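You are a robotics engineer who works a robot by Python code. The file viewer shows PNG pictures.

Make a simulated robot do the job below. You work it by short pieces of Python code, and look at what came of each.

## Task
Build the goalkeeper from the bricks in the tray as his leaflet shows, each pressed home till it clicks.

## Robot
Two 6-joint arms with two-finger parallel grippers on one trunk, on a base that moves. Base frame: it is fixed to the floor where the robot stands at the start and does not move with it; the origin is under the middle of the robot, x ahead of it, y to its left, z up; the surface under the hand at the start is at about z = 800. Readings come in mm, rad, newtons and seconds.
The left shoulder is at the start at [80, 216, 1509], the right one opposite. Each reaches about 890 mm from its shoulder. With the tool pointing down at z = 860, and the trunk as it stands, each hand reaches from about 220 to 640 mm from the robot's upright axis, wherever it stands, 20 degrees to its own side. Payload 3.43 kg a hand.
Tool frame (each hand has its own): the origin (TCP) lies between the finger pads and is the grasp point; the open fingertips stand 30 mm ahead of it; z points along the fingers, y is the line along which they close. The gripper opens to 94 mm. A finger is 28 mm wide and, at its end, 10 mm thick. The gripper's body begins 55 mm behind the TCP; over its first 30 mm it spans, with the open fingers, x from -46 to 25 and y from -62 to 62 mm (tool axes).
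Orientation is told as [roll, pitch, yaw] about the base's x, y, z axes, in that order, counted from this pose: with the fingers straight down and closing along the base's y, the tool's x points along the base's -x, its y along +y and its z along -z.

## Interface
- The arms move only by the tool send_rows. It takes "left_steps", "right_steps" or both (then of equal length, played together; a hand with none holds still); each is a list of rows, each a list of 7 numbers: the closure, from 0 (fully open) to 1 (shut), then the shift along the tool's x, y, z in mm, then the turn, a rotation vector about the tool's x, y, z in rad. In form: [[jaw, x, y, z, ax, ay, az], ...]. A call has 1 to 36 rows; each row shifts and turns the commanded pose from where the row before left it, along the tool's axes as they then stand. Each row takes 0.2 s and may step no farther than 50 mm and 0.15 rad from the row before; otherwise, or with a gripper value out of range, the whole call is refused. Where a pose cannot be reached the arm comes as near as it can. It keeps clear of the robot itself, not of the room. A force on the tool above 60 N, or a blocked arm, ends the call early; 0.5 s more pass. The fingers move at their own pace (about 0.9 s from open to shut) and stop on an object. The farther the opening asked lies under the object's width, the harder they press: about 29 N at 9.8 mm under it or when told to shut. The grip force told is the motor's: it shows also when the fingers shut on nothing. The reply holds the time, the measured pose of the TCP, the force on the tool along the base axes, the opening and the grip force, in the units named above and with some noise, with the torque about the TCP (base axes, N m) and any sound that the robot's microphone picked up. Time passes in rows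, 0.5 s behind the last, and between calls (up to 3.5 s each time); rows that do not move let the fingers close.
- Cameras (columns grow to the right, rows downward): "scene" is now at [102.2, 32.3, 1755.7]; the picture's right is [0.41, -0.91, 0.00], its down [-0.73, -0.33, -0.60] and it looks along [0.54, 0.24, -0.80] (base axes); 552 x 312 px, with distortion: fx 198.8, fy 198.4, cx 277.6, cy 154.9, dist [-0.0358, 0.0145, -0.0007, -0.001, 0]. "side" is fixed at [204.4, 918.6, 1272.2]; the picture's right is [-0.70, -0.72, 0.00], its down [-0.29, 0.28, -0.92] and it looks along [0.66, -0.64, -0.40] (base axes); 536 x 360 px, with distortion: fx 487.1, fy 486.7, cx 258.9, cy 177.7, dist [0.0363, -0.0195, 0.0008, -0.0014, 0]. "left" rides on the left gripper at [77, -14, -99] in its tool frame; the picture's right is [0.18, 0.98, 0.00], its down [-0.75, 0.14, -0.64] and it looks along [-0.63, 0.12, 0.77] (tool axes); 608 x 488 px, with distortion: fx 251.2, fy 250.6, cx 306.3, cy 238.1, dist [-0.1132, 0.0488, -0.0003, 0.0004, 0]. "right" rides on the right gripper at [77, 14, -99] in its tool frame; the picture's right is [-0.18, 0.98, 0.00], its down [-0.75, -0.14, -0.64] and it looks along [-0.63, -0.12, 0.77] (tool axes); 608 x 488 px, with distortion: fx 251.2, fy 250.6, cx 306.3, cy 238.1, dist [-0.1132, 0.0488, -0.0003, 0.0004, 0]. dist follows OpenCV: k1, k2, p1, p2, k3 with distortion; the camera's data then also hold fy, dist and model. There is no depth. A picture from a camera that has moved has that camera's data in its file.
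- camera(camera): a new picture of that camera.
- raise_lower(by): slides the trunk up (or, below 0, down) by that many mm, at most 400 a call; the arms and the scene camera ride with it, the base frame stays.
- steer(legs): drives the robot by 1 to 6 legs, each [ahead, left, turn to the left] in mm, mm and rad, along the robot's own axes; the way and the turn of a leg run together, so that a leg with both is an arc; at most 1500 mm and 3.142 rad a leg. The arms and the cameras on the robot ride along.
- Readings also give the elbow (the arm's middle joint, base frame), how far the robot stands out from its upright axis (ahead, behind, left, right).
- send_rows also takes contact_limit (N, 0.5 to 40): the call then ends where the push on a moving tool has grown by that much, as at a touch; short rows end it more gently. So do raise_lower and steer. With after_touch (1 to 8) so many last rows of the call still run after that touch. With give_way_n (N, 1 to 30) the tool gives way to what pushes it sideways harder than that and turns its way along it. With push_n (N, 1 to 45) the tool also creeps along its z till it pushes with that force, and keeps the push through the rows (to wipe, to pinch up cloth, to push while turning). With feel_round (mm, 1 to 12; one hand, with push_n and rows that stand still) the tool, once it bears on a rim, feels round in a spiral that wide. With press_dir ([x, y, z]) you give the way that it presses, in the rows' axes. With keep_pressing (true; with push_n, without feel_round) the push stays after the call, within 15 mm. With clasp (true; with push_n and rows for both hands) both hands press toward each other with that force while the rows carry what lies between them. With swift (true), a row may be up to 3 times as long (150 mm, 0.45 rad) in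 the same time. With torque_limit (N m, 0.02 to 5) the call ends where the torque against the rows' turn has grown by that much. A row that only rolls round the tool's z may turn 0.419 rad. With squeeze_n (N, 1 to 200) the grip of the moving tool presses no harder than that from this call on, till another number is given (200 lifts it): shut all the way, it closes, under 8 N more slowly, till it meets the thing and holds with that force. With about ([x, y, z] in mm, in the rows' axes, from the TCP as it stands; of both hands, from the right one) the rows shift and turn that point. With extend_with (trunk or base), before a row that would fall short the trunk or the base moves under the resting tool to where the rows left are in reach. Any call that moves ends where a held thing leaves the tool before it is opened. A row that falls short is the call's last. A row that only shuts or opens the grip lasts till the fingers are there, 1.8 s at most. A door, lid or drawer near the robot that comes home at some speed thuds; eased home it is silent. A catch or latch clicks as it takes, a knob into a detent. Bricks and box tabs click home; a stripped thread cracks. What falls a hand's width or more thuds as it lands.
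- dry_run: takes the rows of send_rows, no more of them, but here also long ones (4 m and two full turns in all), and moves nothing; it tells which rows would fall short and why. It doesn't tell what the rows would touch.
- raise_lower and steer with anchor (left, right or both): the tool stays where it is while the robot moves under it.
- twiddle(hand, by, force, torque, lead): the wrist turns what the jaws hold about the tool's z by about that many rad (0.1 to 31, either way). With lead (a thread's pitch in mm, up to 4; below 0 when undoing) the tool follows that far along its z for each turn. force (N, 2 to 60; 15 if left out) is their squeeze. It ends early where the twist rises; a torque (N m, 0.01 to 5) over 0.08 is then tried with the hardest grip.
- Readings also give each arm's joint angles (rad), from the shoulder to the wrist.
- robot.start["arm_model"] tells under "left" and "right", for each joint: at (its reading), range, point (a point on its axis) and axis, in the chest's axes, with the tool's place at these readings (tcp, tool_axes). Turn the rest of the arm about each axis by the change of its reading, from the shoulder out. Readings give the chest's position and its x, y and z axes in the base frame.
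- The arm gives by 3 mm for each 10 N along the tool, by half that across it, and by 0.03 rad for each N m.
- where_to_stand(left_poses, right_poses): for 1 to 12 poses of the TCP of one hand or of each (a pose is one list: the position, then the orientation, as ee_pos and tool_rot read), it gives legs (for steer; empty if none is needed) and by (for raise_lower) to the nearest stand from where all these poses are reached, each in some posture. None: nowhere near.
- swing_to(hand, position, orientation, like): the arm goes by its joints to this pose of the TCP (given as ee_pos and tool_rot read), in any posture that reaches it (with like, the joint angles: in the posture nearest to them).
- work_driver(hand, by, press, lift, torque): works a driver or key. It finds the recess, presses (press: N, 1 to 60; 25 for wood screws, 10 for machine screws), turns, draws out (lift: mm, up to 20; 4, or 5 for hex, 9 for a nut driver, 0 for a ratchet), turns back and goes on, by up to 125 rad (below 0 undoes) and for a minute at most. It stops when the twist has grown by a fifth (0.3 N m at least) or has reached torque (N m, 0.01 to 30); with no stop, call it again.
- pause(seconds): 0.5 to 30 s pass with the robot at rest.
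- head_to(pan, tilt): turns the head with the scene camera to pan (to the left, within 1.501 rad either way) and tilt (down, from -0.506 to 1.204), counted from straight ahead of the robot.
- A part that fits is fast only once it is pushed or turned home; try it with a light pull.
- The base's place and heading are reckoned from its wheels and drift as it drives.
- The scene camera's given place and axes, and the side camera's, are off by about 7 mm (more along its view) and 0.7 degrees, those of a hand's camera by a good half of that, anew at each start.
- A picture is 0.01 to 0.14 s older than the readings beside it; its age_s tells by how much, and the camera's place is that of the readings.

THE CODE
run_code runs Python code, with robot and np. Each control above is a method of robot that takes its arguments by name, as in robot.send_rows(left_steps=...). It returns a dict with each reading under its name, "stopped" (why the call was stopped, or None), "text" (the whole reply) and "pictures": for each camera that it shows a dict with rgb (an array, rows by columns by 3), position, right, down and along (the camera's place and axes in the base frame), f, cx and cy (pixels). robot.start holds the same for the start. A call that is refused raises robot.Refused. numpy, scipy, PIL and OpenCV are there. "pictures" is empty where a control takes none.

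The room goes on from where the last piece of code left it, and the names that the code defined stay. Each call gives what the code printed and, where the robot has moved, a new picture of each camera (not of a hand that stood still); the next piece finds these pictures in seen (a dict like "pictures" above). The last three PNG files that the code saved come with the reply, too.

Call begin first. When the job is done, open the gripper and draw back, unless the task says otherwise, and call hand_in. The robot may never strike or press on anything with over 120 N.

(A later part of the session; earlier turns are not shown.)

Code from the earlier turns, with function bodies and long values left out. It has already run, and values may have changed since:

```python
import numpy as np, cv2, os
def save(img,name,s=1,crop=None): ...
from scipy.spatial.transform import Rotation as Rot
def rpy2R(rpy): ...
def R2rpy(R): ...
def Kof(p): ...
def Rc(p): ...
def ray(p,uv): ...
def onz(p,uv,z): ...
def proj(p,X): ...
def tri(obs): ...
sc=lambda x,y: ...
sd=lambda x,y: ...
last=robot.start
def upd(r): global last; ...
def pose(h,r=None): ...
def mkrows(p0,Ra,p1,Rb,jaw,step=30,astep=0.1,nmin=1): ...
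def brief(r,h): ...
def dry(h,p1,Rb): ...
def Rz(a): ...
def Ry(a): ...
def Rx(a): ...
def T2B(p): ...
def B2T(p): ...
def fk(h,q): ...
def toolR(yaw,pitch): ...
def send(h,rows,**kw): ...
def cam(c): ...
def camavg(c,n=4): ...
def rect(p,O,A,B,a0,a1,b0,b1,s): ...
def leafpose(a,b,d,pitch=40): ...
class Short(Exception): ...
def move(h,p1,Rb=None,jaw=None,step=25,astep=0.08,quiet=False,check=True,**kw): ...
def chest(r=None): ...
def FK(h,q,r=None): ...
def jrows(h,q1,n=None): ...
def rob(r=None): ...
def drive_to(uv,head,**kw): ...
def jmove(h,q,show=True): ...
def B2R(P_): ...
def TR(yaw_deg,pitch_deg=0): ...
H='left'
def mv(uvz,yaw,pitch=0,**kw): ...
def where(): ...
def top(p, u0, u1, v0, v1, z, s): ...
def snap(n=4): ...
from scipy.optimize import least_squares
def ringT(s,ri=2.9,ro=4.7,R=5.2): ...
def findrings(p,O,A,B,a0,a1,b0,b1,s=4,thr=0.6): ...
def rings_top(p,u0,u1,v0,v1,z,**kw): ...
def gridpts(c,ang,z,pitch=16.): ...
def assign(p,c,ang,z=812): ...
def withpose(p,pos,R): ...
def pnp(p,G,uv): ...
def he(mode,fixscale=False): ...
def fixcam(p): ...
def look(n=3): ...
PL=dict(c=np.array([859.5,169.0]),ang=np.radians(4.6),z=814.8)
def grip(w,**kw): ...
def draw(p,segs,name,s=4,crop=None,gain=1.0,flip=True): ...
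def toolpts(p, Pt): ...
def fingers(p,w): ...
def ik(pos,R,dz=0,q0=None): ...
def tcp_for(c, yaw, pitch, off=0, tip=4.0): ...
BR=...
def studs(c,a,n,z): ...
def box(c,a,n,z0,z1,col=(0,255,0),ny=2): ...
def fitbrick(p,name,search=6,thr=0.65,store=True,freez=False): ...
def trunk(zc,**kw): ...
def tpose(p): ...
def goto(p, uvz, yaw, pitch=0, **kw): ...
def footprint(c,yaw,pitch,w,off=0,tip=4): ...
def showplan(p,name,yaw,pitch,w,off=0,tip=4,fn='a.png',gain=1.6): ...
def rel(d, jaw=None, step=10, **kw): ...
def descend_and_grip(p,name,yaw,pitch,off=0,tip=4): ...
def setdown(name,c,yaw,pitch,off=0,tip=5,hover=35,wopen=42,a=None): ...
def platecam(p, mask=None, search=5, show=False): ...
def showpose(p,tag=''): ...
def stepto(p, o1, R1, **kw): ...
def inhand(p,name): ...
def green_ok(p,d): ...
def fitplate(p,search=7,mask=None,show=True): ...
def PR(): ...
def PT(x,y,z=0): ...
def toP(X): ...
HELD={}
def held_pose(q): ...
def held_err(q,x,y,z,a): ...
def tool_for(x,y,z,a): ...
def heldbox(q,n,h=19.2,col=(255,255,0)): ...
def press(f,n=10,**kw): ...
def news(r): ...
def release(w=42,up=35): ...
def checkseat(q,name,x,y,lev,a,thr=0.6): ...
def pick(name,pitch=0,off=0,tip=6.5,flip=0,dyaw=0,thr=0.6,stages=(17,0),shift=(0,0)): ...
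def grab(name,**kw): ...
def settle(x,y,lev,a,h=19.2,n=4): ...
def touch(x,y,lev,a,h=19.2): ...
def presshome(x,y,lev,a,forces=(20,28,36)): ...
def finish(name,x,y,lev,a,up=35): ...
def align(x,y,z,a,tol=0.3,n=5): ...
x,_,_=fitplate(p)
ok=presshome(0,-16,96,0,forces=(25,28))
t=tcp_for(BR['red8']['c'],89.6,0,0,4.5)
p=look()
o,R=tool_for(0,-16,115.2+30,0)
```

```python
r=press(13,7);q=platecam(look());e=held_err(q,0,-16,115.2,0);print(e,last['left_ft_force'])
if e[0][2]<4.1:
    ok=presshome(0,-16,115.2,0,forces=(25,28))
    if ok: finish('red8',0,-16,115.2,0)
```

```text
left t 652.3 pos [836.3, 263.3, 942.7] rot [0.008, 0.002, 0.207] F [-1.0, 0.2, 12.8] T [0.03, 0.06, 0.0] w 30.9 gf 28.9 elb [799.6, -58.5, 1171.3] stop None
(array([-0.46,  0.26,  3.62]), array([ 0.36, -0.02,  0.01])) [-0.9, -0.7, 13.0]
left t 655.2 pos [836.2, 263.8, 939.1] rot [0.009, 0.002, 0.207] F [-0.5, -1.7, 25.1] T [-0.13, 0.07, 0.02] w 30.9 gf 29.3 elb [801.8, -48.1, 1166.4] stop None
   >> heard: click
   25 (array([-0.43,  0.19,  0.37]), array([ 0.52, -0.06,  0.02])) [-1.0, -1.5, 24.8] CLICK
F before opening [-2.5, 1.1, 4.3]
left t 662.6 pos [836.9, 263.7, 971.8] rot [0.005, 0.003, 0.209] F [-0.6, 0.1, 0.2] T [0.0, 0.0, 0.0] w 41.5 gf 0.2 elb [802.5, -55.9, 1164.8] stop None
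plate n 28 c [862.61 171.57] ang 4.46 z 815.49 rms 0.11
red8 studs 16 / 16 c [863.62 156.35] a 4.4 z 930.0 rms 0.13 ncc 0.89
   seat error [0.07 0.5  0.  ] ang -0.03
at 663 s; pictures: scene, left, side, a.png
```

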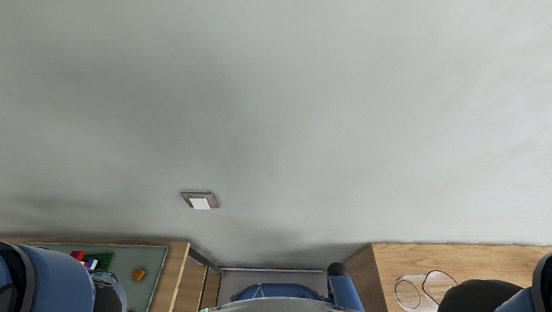

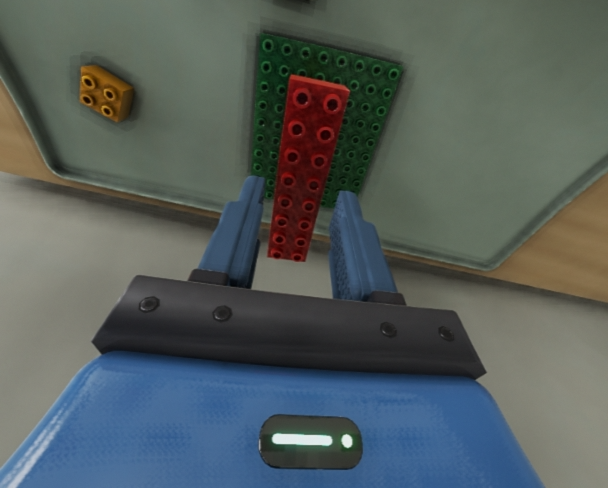

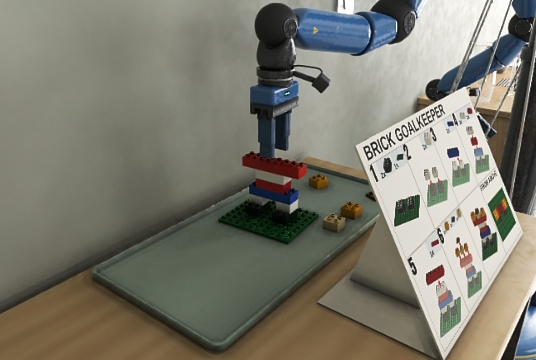

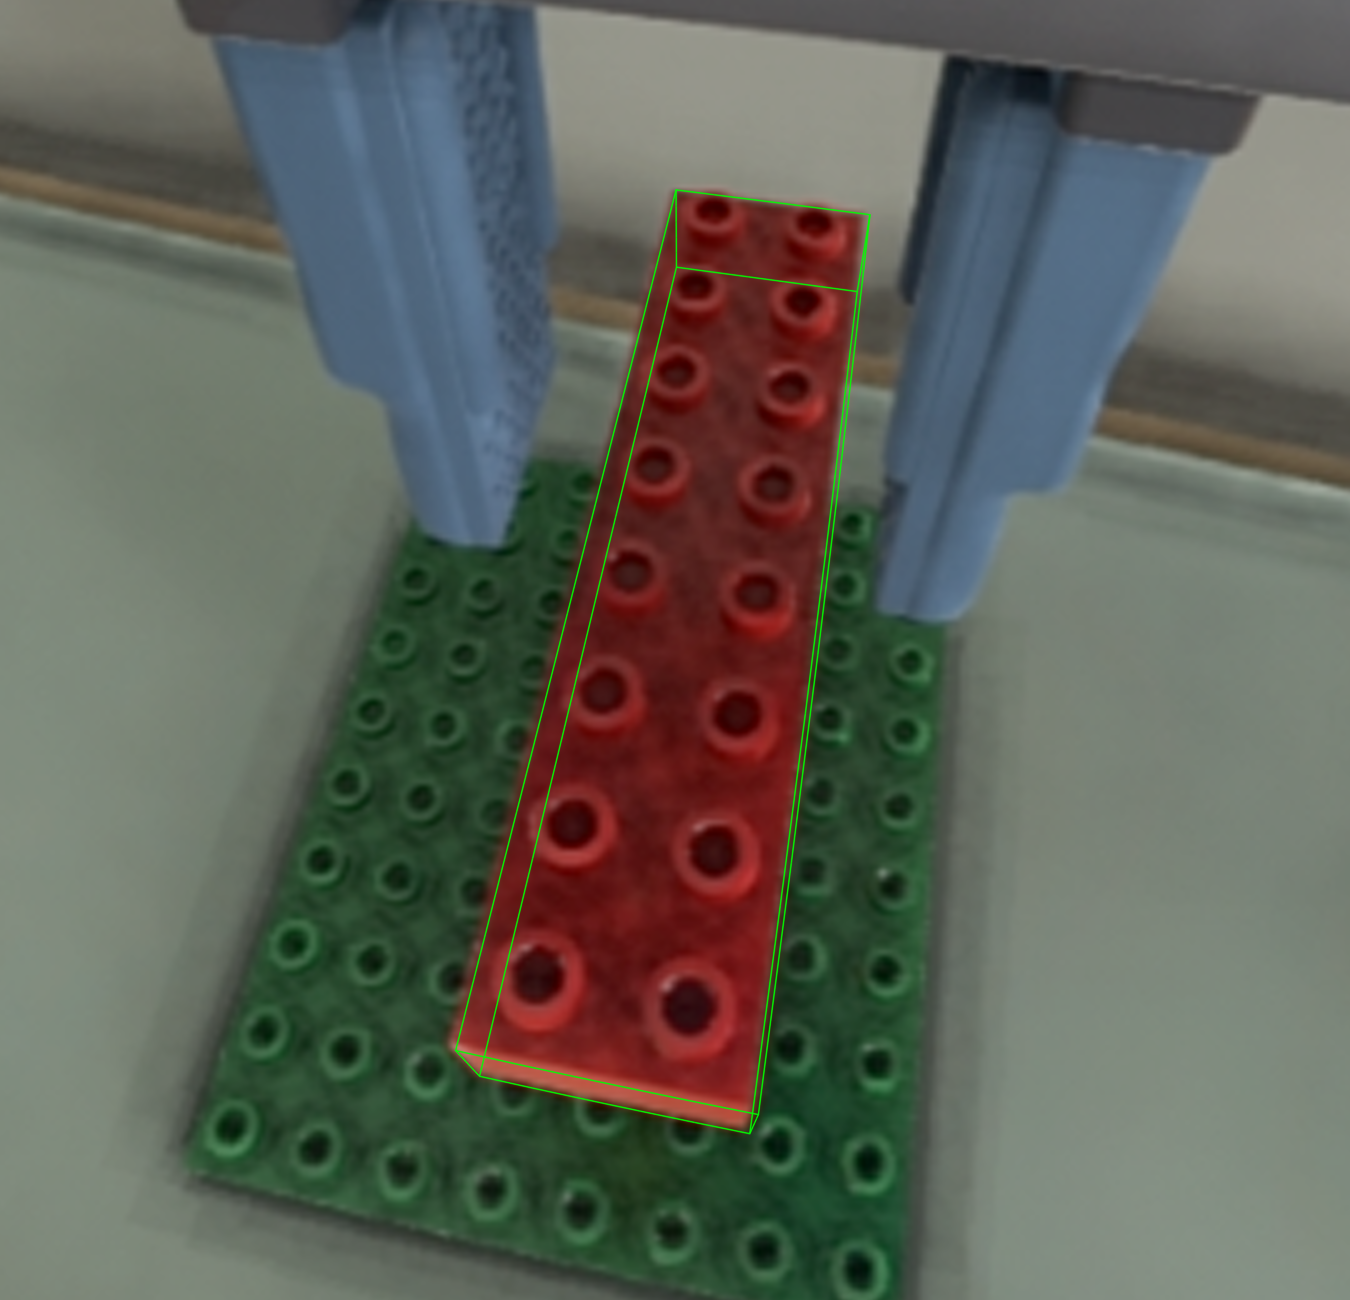

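```python
platecam0=platecam
REFS=[(115.2,[(x_,y_) for x_ in np.arange(-56,57,16) for y_ in (-24,-8)],'red')]
def platecam(p,mask=None,search=5,show=False):
    q=platecam0(p,mask,search,show)
    if B2T(p['position'])[2]<1020: return q
    x,idx,uv=fitplate(q,2,mask,False);G=[gridpts(PL['c'],PL['ang'],PL['z'])[idx]];U=[uv];ne=0
    for lev,pts,col in REFS:
        X=np.array([PT(a,b,lev) for a,b in pts]);t=B2T(X)
        d=rings_top(q,t[:,0].min()-10,t[:,0].max()+10,t[:,1].min()-10,t[:,1].max()+10,PL['z']+lev,thr=0.75)
        if not len(d): continue
        im=cv2.blur(p['rgb'].astype(np.float32),(9,9));c=im[np.round(d[:,4]).astype(int),np.round(d[:,3]).astype(int)]
        if col=='red': d=d[c[:,0]>2.0*c[:,1]]
        if not len(d): continue
        D=np.linalg.norm(d[:,None,:2]-X[None,:,:2],axis=2);ok=D.min(1)<1.6
        G.append(X[D.argmin(1)[ok]]);U.append(d[ok,3:5]);ne+=ok.sum()
    G=np.vstack(G);U=np.vstack(U)
    def f(y): return np.r_[(proj(withpose(p,p['position']+y[:3],Rot.from_rotvec(y[3:]).as_matrix()@Rc(p)),G)-U).ravel(),y[3:]*0.15/0.003]
    s=least_squares(f,np.zeros(6),loss='soft_l1',f_scale=0.3,x_scale=[1,1,1,.01,.01,.01])
    q=withpose(p,p['position']+s.x[:3],Rot.from_rotvec(s.x[3:]).as_matrix()@Rc(p));q['n']=(len(idx),int(ne));q['rms']=np.sqrt(np.mean(s.fun**2));return q
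def tidy_held():
    HELD['c'][1]=0.5*(HELD['c'][1]-0.45)
    R=HELD['R'];yw=np.arctan2(R[1,0],-R[0,0]);HELD['R']=R@Rz(np.radians(-0.35)-yw)
    print('held',HELD['c'],np.degrees(np.arctan2(HELD['R'][1,0],-HELD['R'][0,0])))
rel([0,0,8])
mv([865,60,975],-5,0,quiet=True)
t=tcp_for(BR['orangeR']['c'],-19.7,0,0,5)
mv([t[0],t[1]+10,930],-19.7,0,quiet=True)
mv(t+[0,0,34],-19.7,0);where()
p=look();fitbrick(p,'orangeR')
showplan(p,'orangeR',BR['orangeR']['a'],0,42,tip=5,gain=1.2,fn='b.png')
grab('orangeR',tip=5);tidy_held()
rel([0,0,90])
mv([890,60,988],0,0,quiet=True)
o,R=tool_for(48,-16,134.4+28,0);move(H,o,R,quiet=True);where()
e=touch(48,-16,134.4,0)
```

```text
left t 667.3 pos [865.9, 77.1, 873.3] rot [-0.003, 0.0, -0.212] F [-0.3, -0.5, 0.0] T [0.0, -0.05, 0.05] w 41.5 gf 0.1 elb [788.9, -232.3, 1097.5] stop None
TCP T [868.74 -32.03 873.3 ] rpy T deg [ -0.17  -0.   -19.35] elbow T [ 753.56 -329.34 1097.5 ] q [1.192, 0.005, 0.0, 1.621, 0.0, -1.63, -1.532] chest z 1460.2
orangeR studs 4 / 4 c [869.3  -29.32] a -19.5 z 828.0 rms 0.16 ncc 0.85
orangeR studs 4 / 4 c [869.28 -29.34] a -19.3 z 828.0 rms 0.12 ncc 0.85
  err [0.56 2.58] h 34.8
orangeR studs 4 / 4 c [869.97 -29.97] a -19.5 z 828.0 rms 0.16 ncc 0.8
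  err [0.54 0.25] h 19.0
orangeR studs 4 / 4 c [868.75 -29.77] a -19.3 z 828.0 rms 0.2 ncc 0.76
  final err [-0.51  0.62  0.77]
left t 674.5 pos [865.3, 78.7, 838.6] rot [-0.003, 0.001, -0.214] F [-1.0, -0.8, 0.0] T [0.01, 0.01, -0.01] w 30.7 gf 29.1 elb [790.1, -226.6, 1097.8] stop None
orangeR studs 2 / 4 c [868.6 -30.1] a -19.2 z 828.0 rms 0.07 ncc 0.73
 tool [868.39 -29.14 839.13] rpy [ -0.13   0.06 -19.34] None 0
 tool [867.14 -29.35 839.34] rpy [ -0.09   0.12 -19.44] 10 0.07
orangeR studs 2 / 4 c [867.5  -30.32] a -19.4 z 828.0 rms 0.07 ncc 0.73
in hand [-1.68  0.16 11.34] yaw 0.11 tilt [ 0.12 -0.09]
held [-1.68 -0.14 11.34] -0.3500004751535957
TCP T [908.01 158.35 987.8 ] rpy T deg [-0.4   0.23  5.06] elbow T [ 810.94 -144.88 1179.9 ] q [1.253, 0.586, 0.0, 1.15, 0.0, -1.742, -1.168] chest z 1460.2
  err [-1.82 -2.05 13.92] rot [-0.14  0.04  0.25] n (31, 10) 0.12
  err [-0.33 -1.64  0.56] rot [-0.13  0.04  0.26] n (26, 9) 0.12
  err [0.1  0.28 0.71] rot [-0.1   0.06  0.24] n (29, 8) 0.12
  err [0.1  0.24 8.1 ] rot [-0.12  0.07  0.23] n (30, 8) 0.12
  err [1.15 0.23 0.76] rot [-0.13  0.04  0.25] n (26, 8) 0.12
  err [0.35 0.56 0.1 ] rot [-0.14  0.04  0.24] n (28, 8) 0.13
  err [ 0.39 -0.4  -0.27] rot [-0.13  0.05  0.24] n (24, 8) 0.11
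  err [ 0.41 -0.26 -0.2 ] rot [-0.13  0.04  0.26] n (25, 8) 0.13
left t 689.4 pos [882.2, 272.4, 965.9] rot [-0.007, 0.004, 0.214] F [-0.1, -0.5, 0.8] T [0.04, 0.0, 0.02] w 30.7 gf 28.9 elb [824.1, -39.9, 1179.7] stop stopped in row 9 (left hand): the force on the tool changed by as much as was asked; the commanded pose now lies on the row's line, as far along as the tool got
  settle [-0.32  0.16  4.5 ] [-0.11  0.    0.25] [-0.5, 0.3, 0.4]
at 690 s; pictures: scene, left, side, b.png, a.png
```

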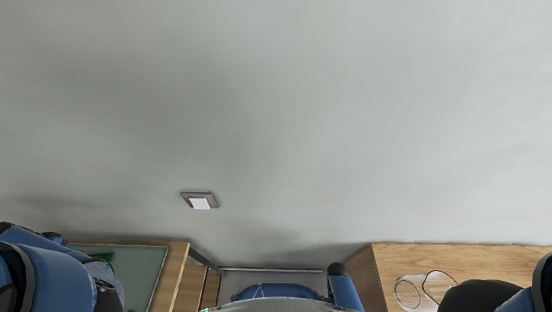

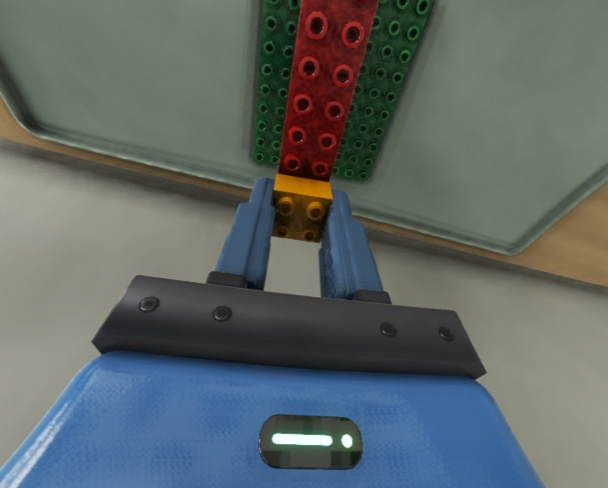

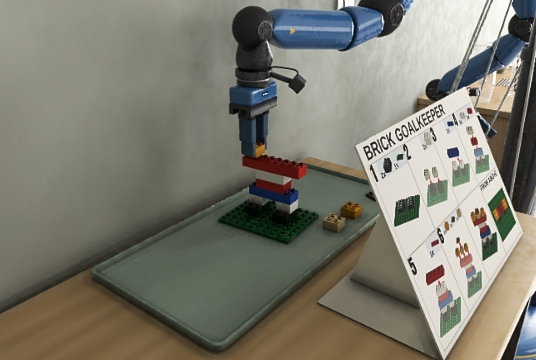

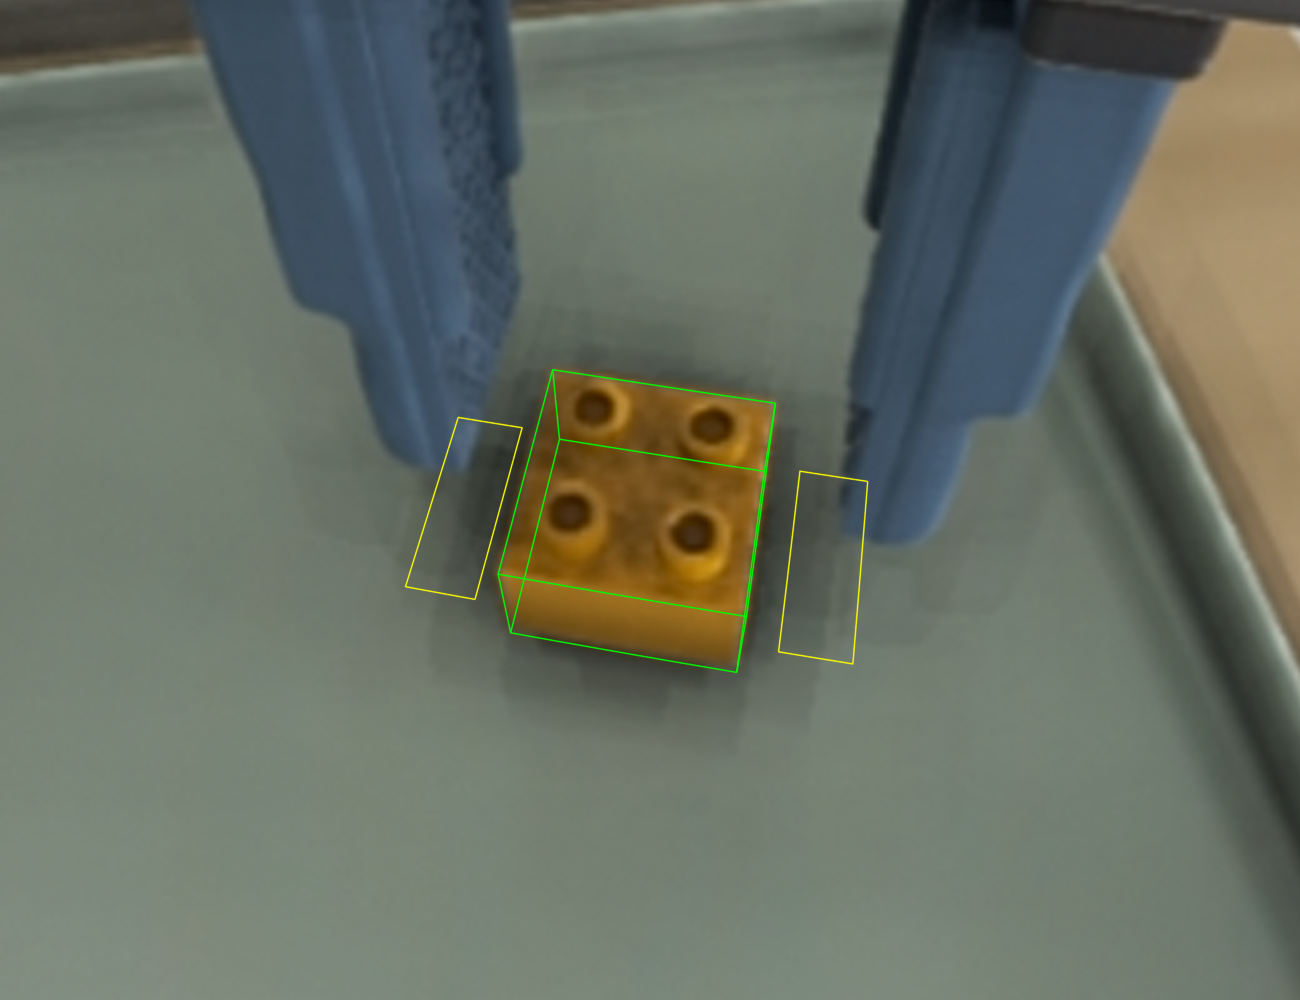

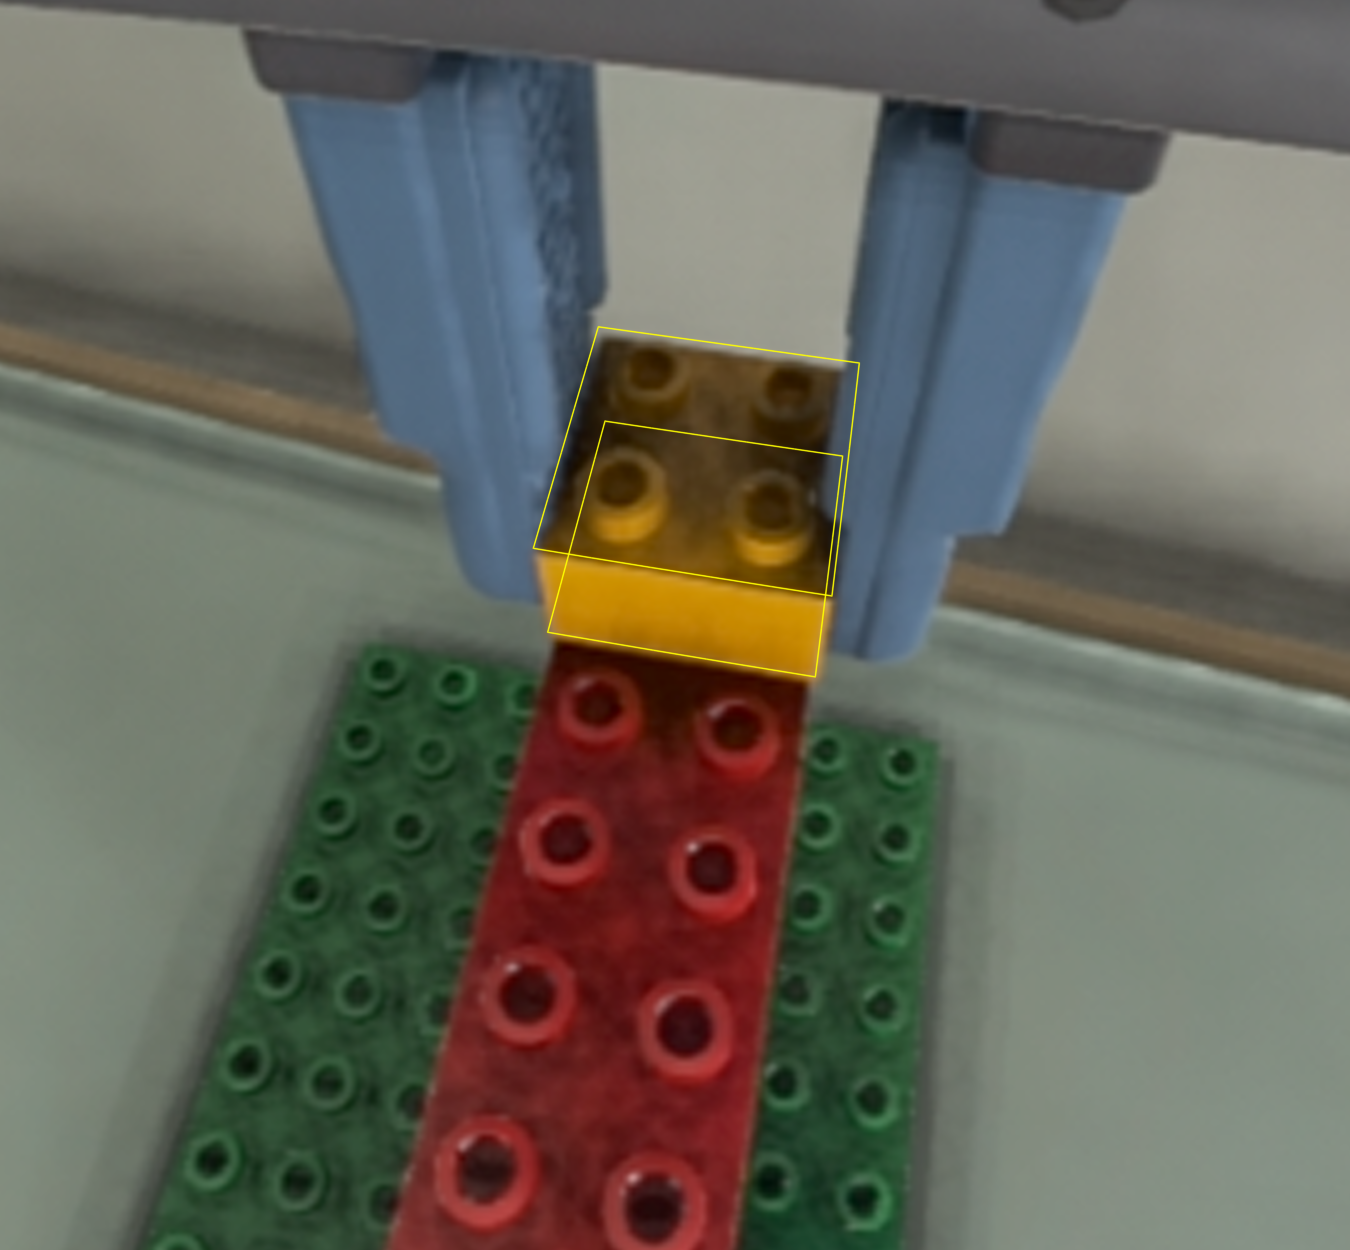

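```python
def refit_held(q,thr=0.5):
    c,Rb=held_pose(q);n=BR[HELD['name']]['n']
    d=findrings(q,c,Rb[:,0],Rb[:,1],-n*8-6,n*8+6,-22,22,thr=thr)
    g=np.array([((i-(n-1)/2)*16,j*8) for i in range(n) for j in (-1,1)])
    loc=(d[:,:3]-c)@Rb;D=np.linalg.norm(loc[:,None,:2]-g[None],axis=2);ok=D.min(1)<2.5
    dd=loc[ok,:2]-g[D.argmin(1)[ok]];print('refit',np.c_[g[D.argmin(1)[ok]],dd,d[ok,5]])
    if ok.sum():
        m=np.average(dd,axis=0,weights=(d[ok,5]-0.45)**2);HELD['c']=HELD['c']+HELD['R']@np.r_[m,0]
    print('held',HELD['c'])
q=platecam(look(6));refit_held(q);print(held_err(q,48,-16,134.4,0))
draw(q,heldbox(q,2),'b.png',10,(250,140,370,260),1.3)
```

```text
refit [[-8.    8.   -1.31 -0.64  0.51]
 [ 8.    8.   -0.79 -0.78  0.54]]
held [-0.72 -0.88 11.34]
(array([-1.26, -0.58,  4.56]), array([-0.11,  0.02,  0.24]))
at 690 s; pictures: scene, side, b.png
```

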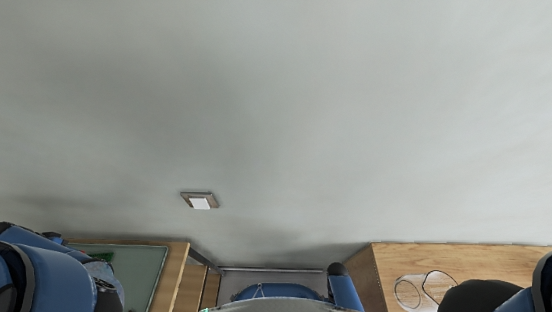

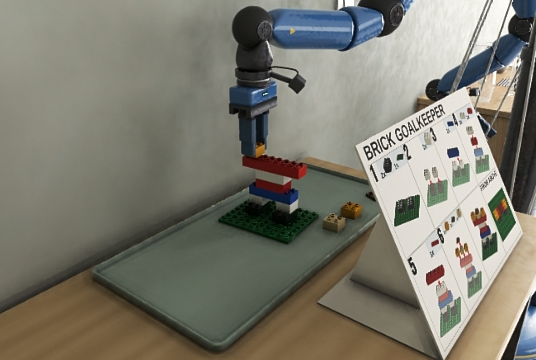

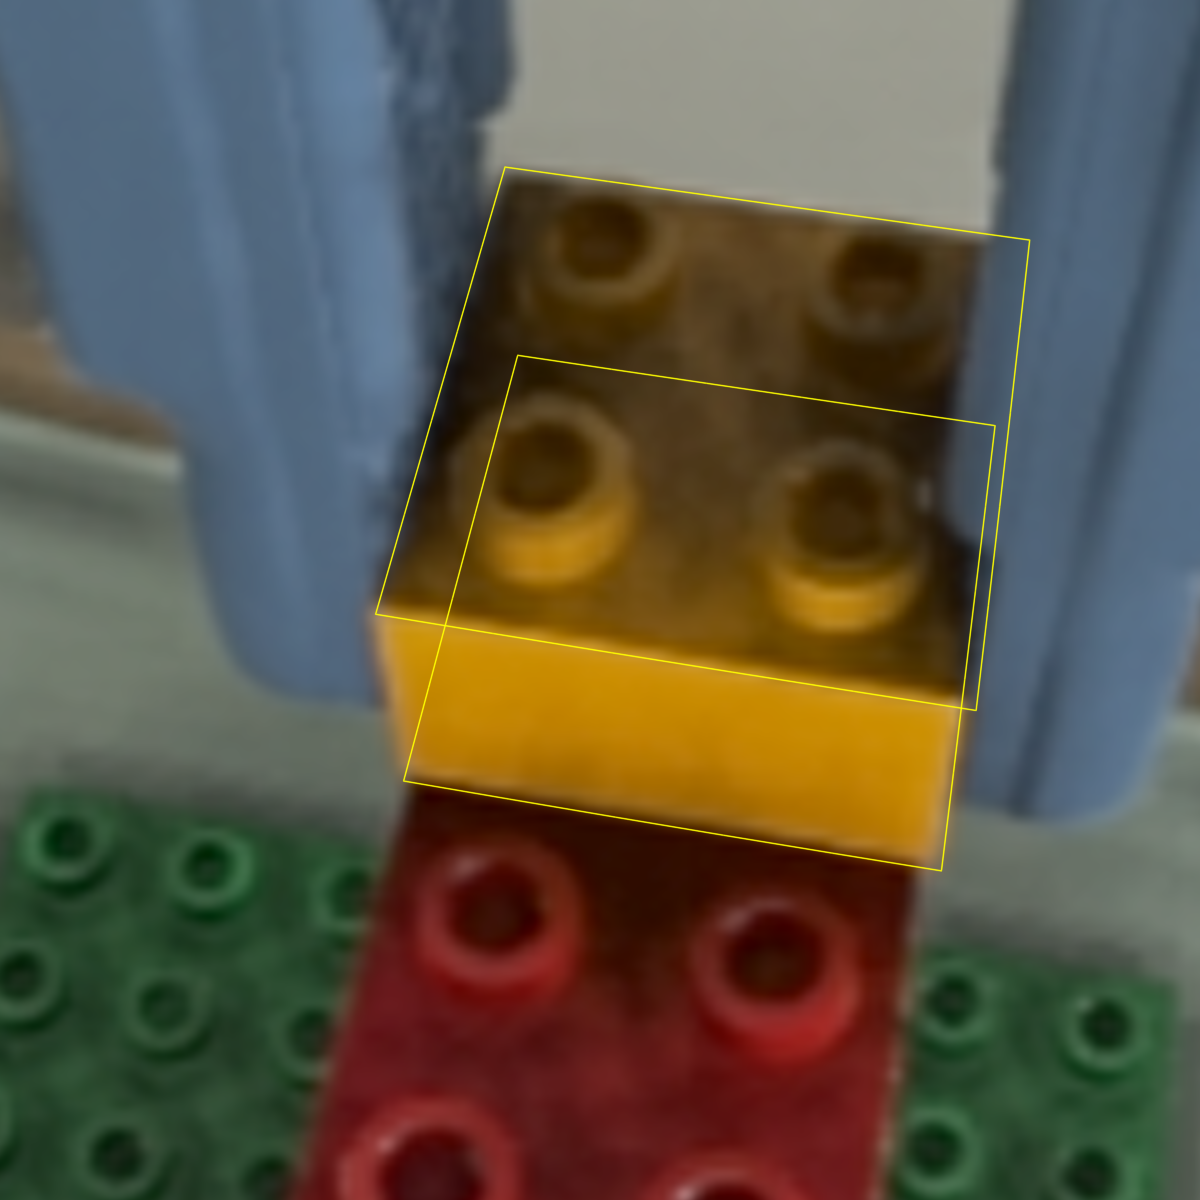

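```python
HELD['c']=np.array([-0.9,-0.7,11.34])
e=settle(48,-16,134.4,0)
```

```text
settle [-1.08 -0.39  4.58] [-0.12  0.02  0.24] [-0.2, -0.5, 1.2]
    moved [0.03 0.12 4.21]
  settle [0.04 0.11 3.68] [-0.1   0.02  0.19] [0.2, -1.0, 1.4]
at 694 s; pictures: scene, side, a.png
```

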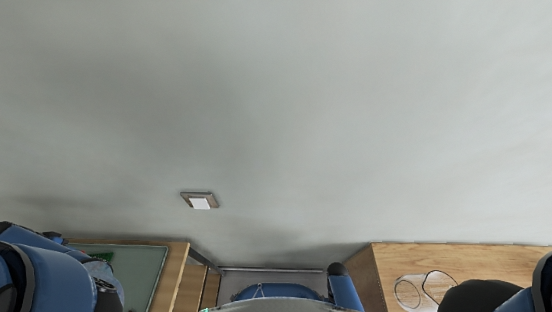

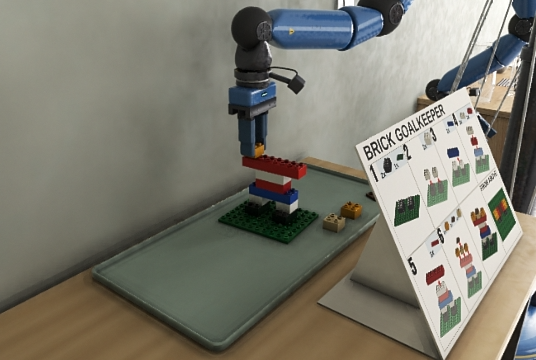

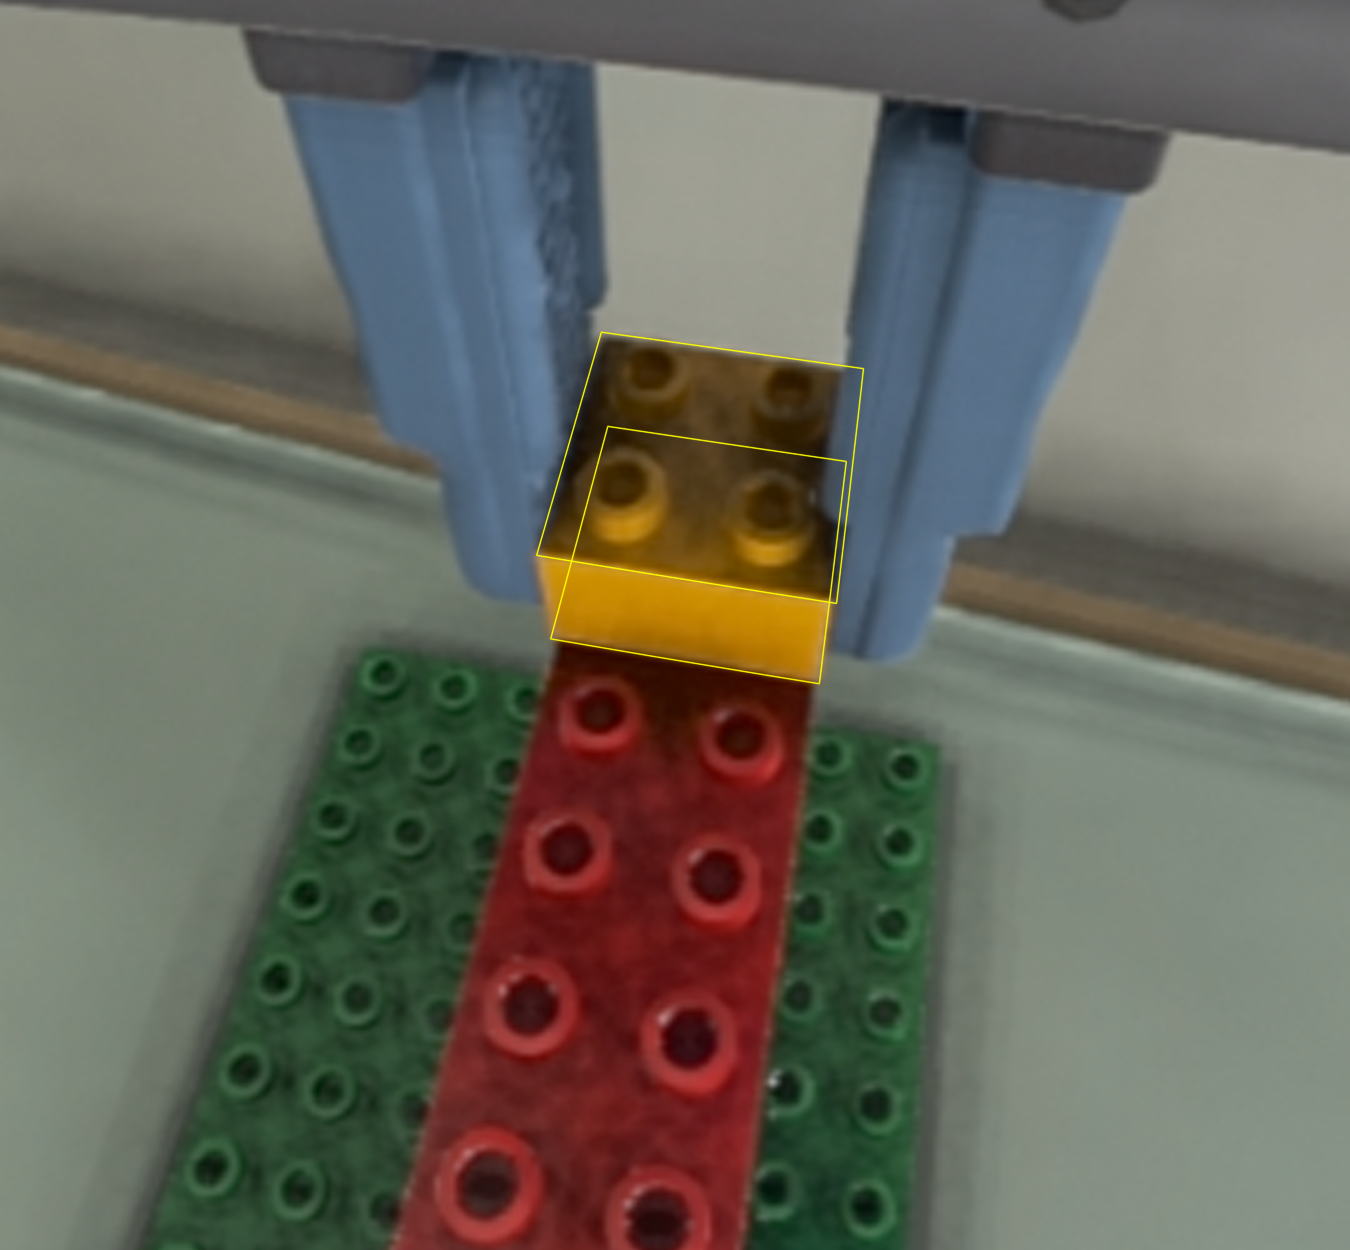

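```python
ok=presshome(48,-16,134.4,0,forces=(12,15,18))
if ok: finish('orangeR',48,-16,134.4,0)
```

```text
left t 696.0 pos [883.1, 273.8, 960.0] rot [-0.002, 0.002, 0.214] F [-0.6, -2.2, 11.5] T [0.0, 0.03, 0.02] w 30.7 gf 28.9 elb [823.1, -34.5, 1181.9] stop None
   >> heard: click
   12 (array([0.04, 0.05, 0.35]), array([ 0.11, -0.07,  0.18])) [0.2, -1.1, 10.4] CLICK
F before opening [-0.4, 2.1, 4.4]
left t 702.6 pos [883.7, 274.2, 994.3] rot [-0.001, 0.004, 0.214] F [-0.4, -0.1, 0.1] T [0.0, 0.01, -0.03] w 42.5 gf 0.2 elb [821.5, -38.3, 1180.1] stop None
plate n 28 c [862.46 172.5 ] ang 4.66 z 815.67 rms 0.11
orangeR studs 4 / 4 c [911.46 160.22] a 4.8 z 949.2 rms 0.14 ncc 0.82
   seat error [-0.08  0.13 -0.  ] ang 0.11
at 703 s; pictures: scene, left, side, a.png
```

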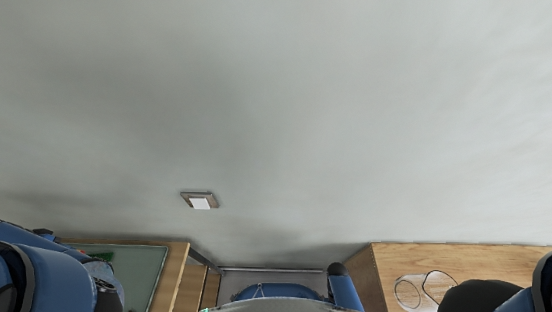

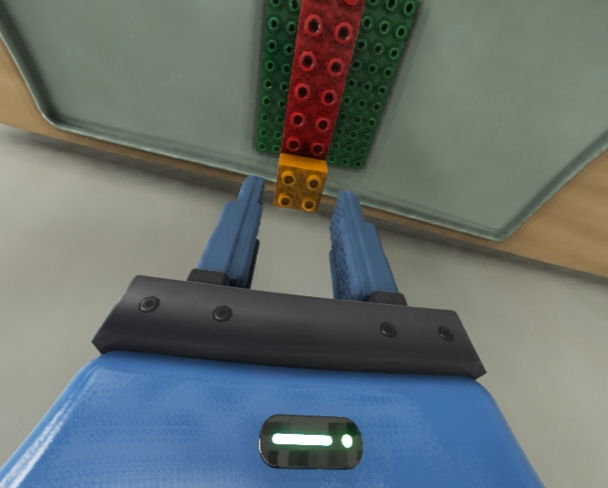

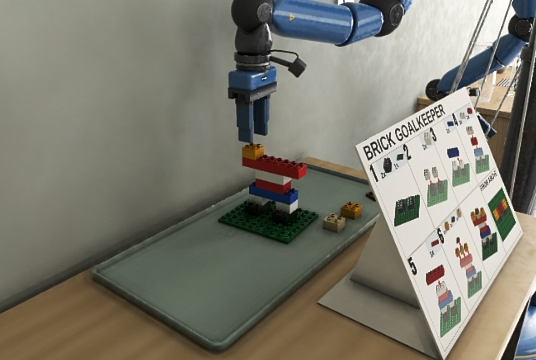

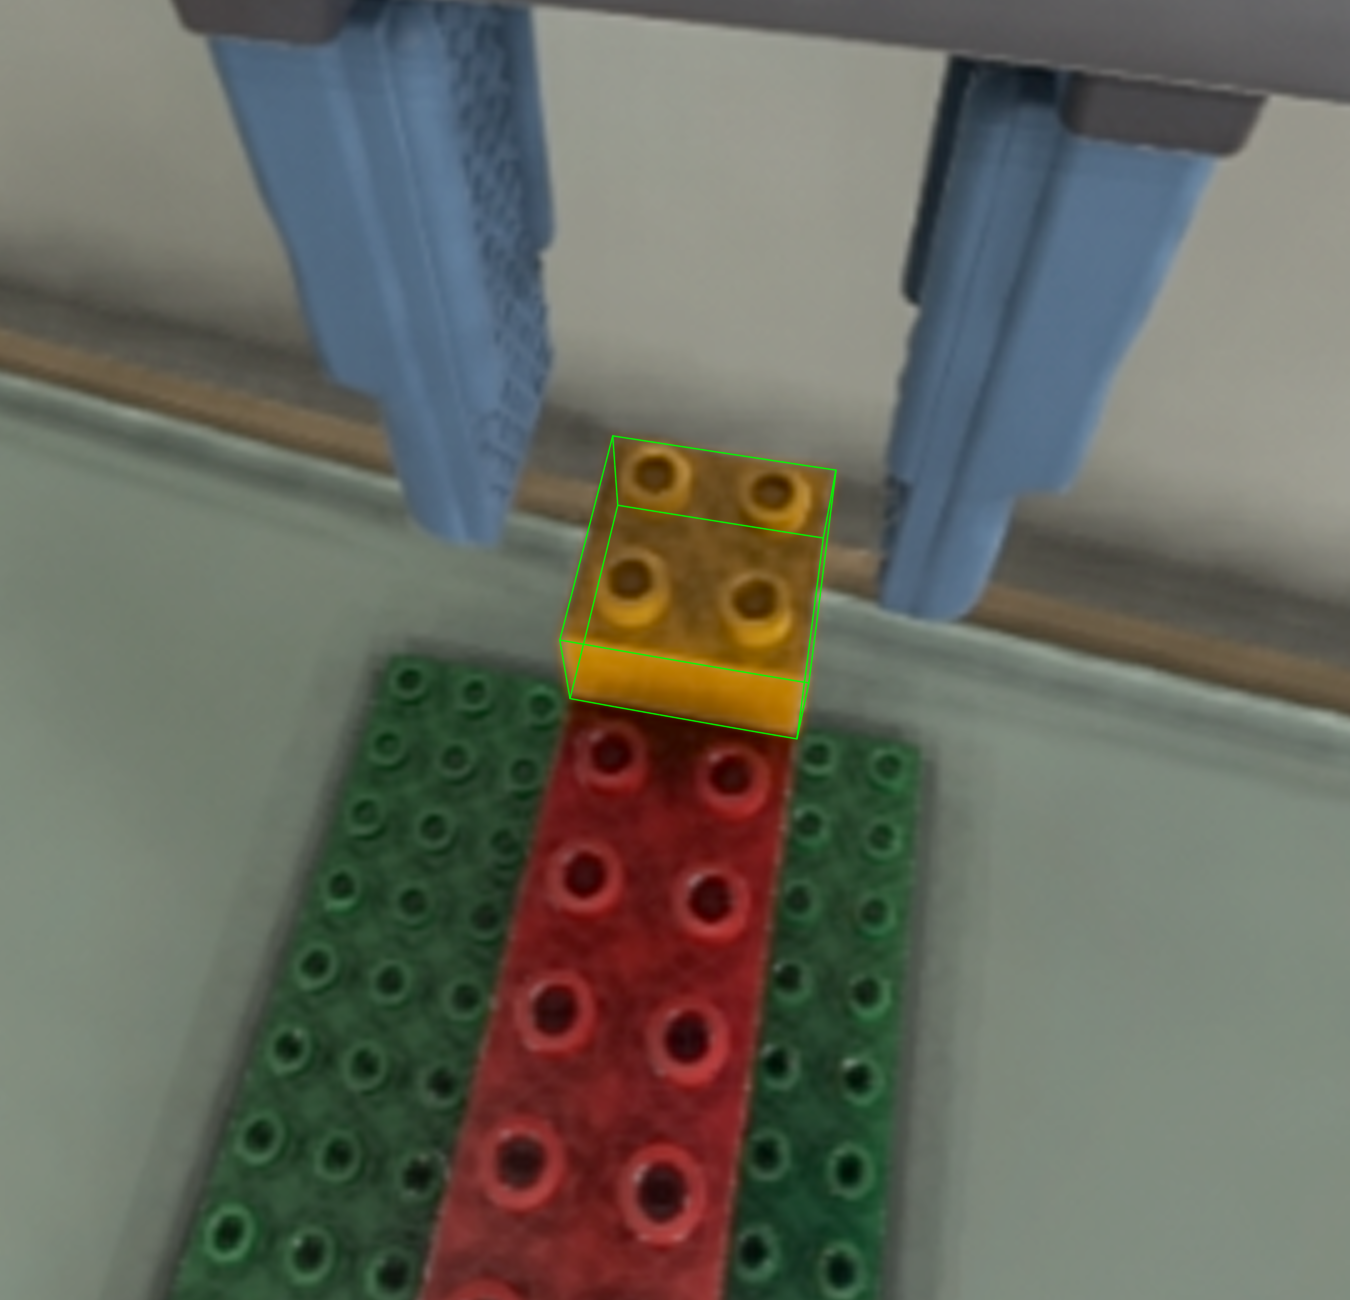

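```python
rel([0,0,6])
mv([880,60,995],3,0,quiet=True)
mv([760,40,950],3,8,quiet=True)
trunk(1410,anchor='left')
BR['tan']['a']-=90
t=tcp_for(BR['tan']['c'],2.5,12,0,4)
mv([t[0]-4,60,t[2]+45],2.5,12,quiet=True)
mv(t+[-2,0,36],2.5,12,contact_limit=6);where()
p=look();fitbrick(p,'tan');fitbrick(p,'orangeL')
showplan(p,'tan',BR['tan']['a'],12,42,tip=4,gain=1.2,fn='b.png')
```

```text
chest 1410.6 stop None TCP [760.4   39.91 949.2 ] elbow [ 734.59 -266.47 1057.6 ] right z 714.5
left t 712.3 pos [713.4, 213.8, 877.1] rot [0.002, -0.205, 0.171] F [0.8, 0.1, -1.0] T [0.0, 0.02, 0.06] w 42.5 gf 0.0 elb [740.0, -105.8, 1086.4] stop None
TCP T [734.57 122.7  877.1 ] rpy T deg [  0.11 -11.75   2.6 ] elbow T [ 720.9  -197.71 1086.4 ] q [1.662, 0.377, 0.0, 1.285, 0.206, -1.665, -1.599] chest z 1410.6
tan studs 4 / 4 c [742.07 121.75] a 2.8 z 828.0 rms 0.1 ncc 0.86
orangeL studs 4 / 4 c [740.39  54.2 ] a 90.8 z 828.0 rms 0.11 ncc 0.92
at 713 s; pictures: scene, right, left, side, b.png
```

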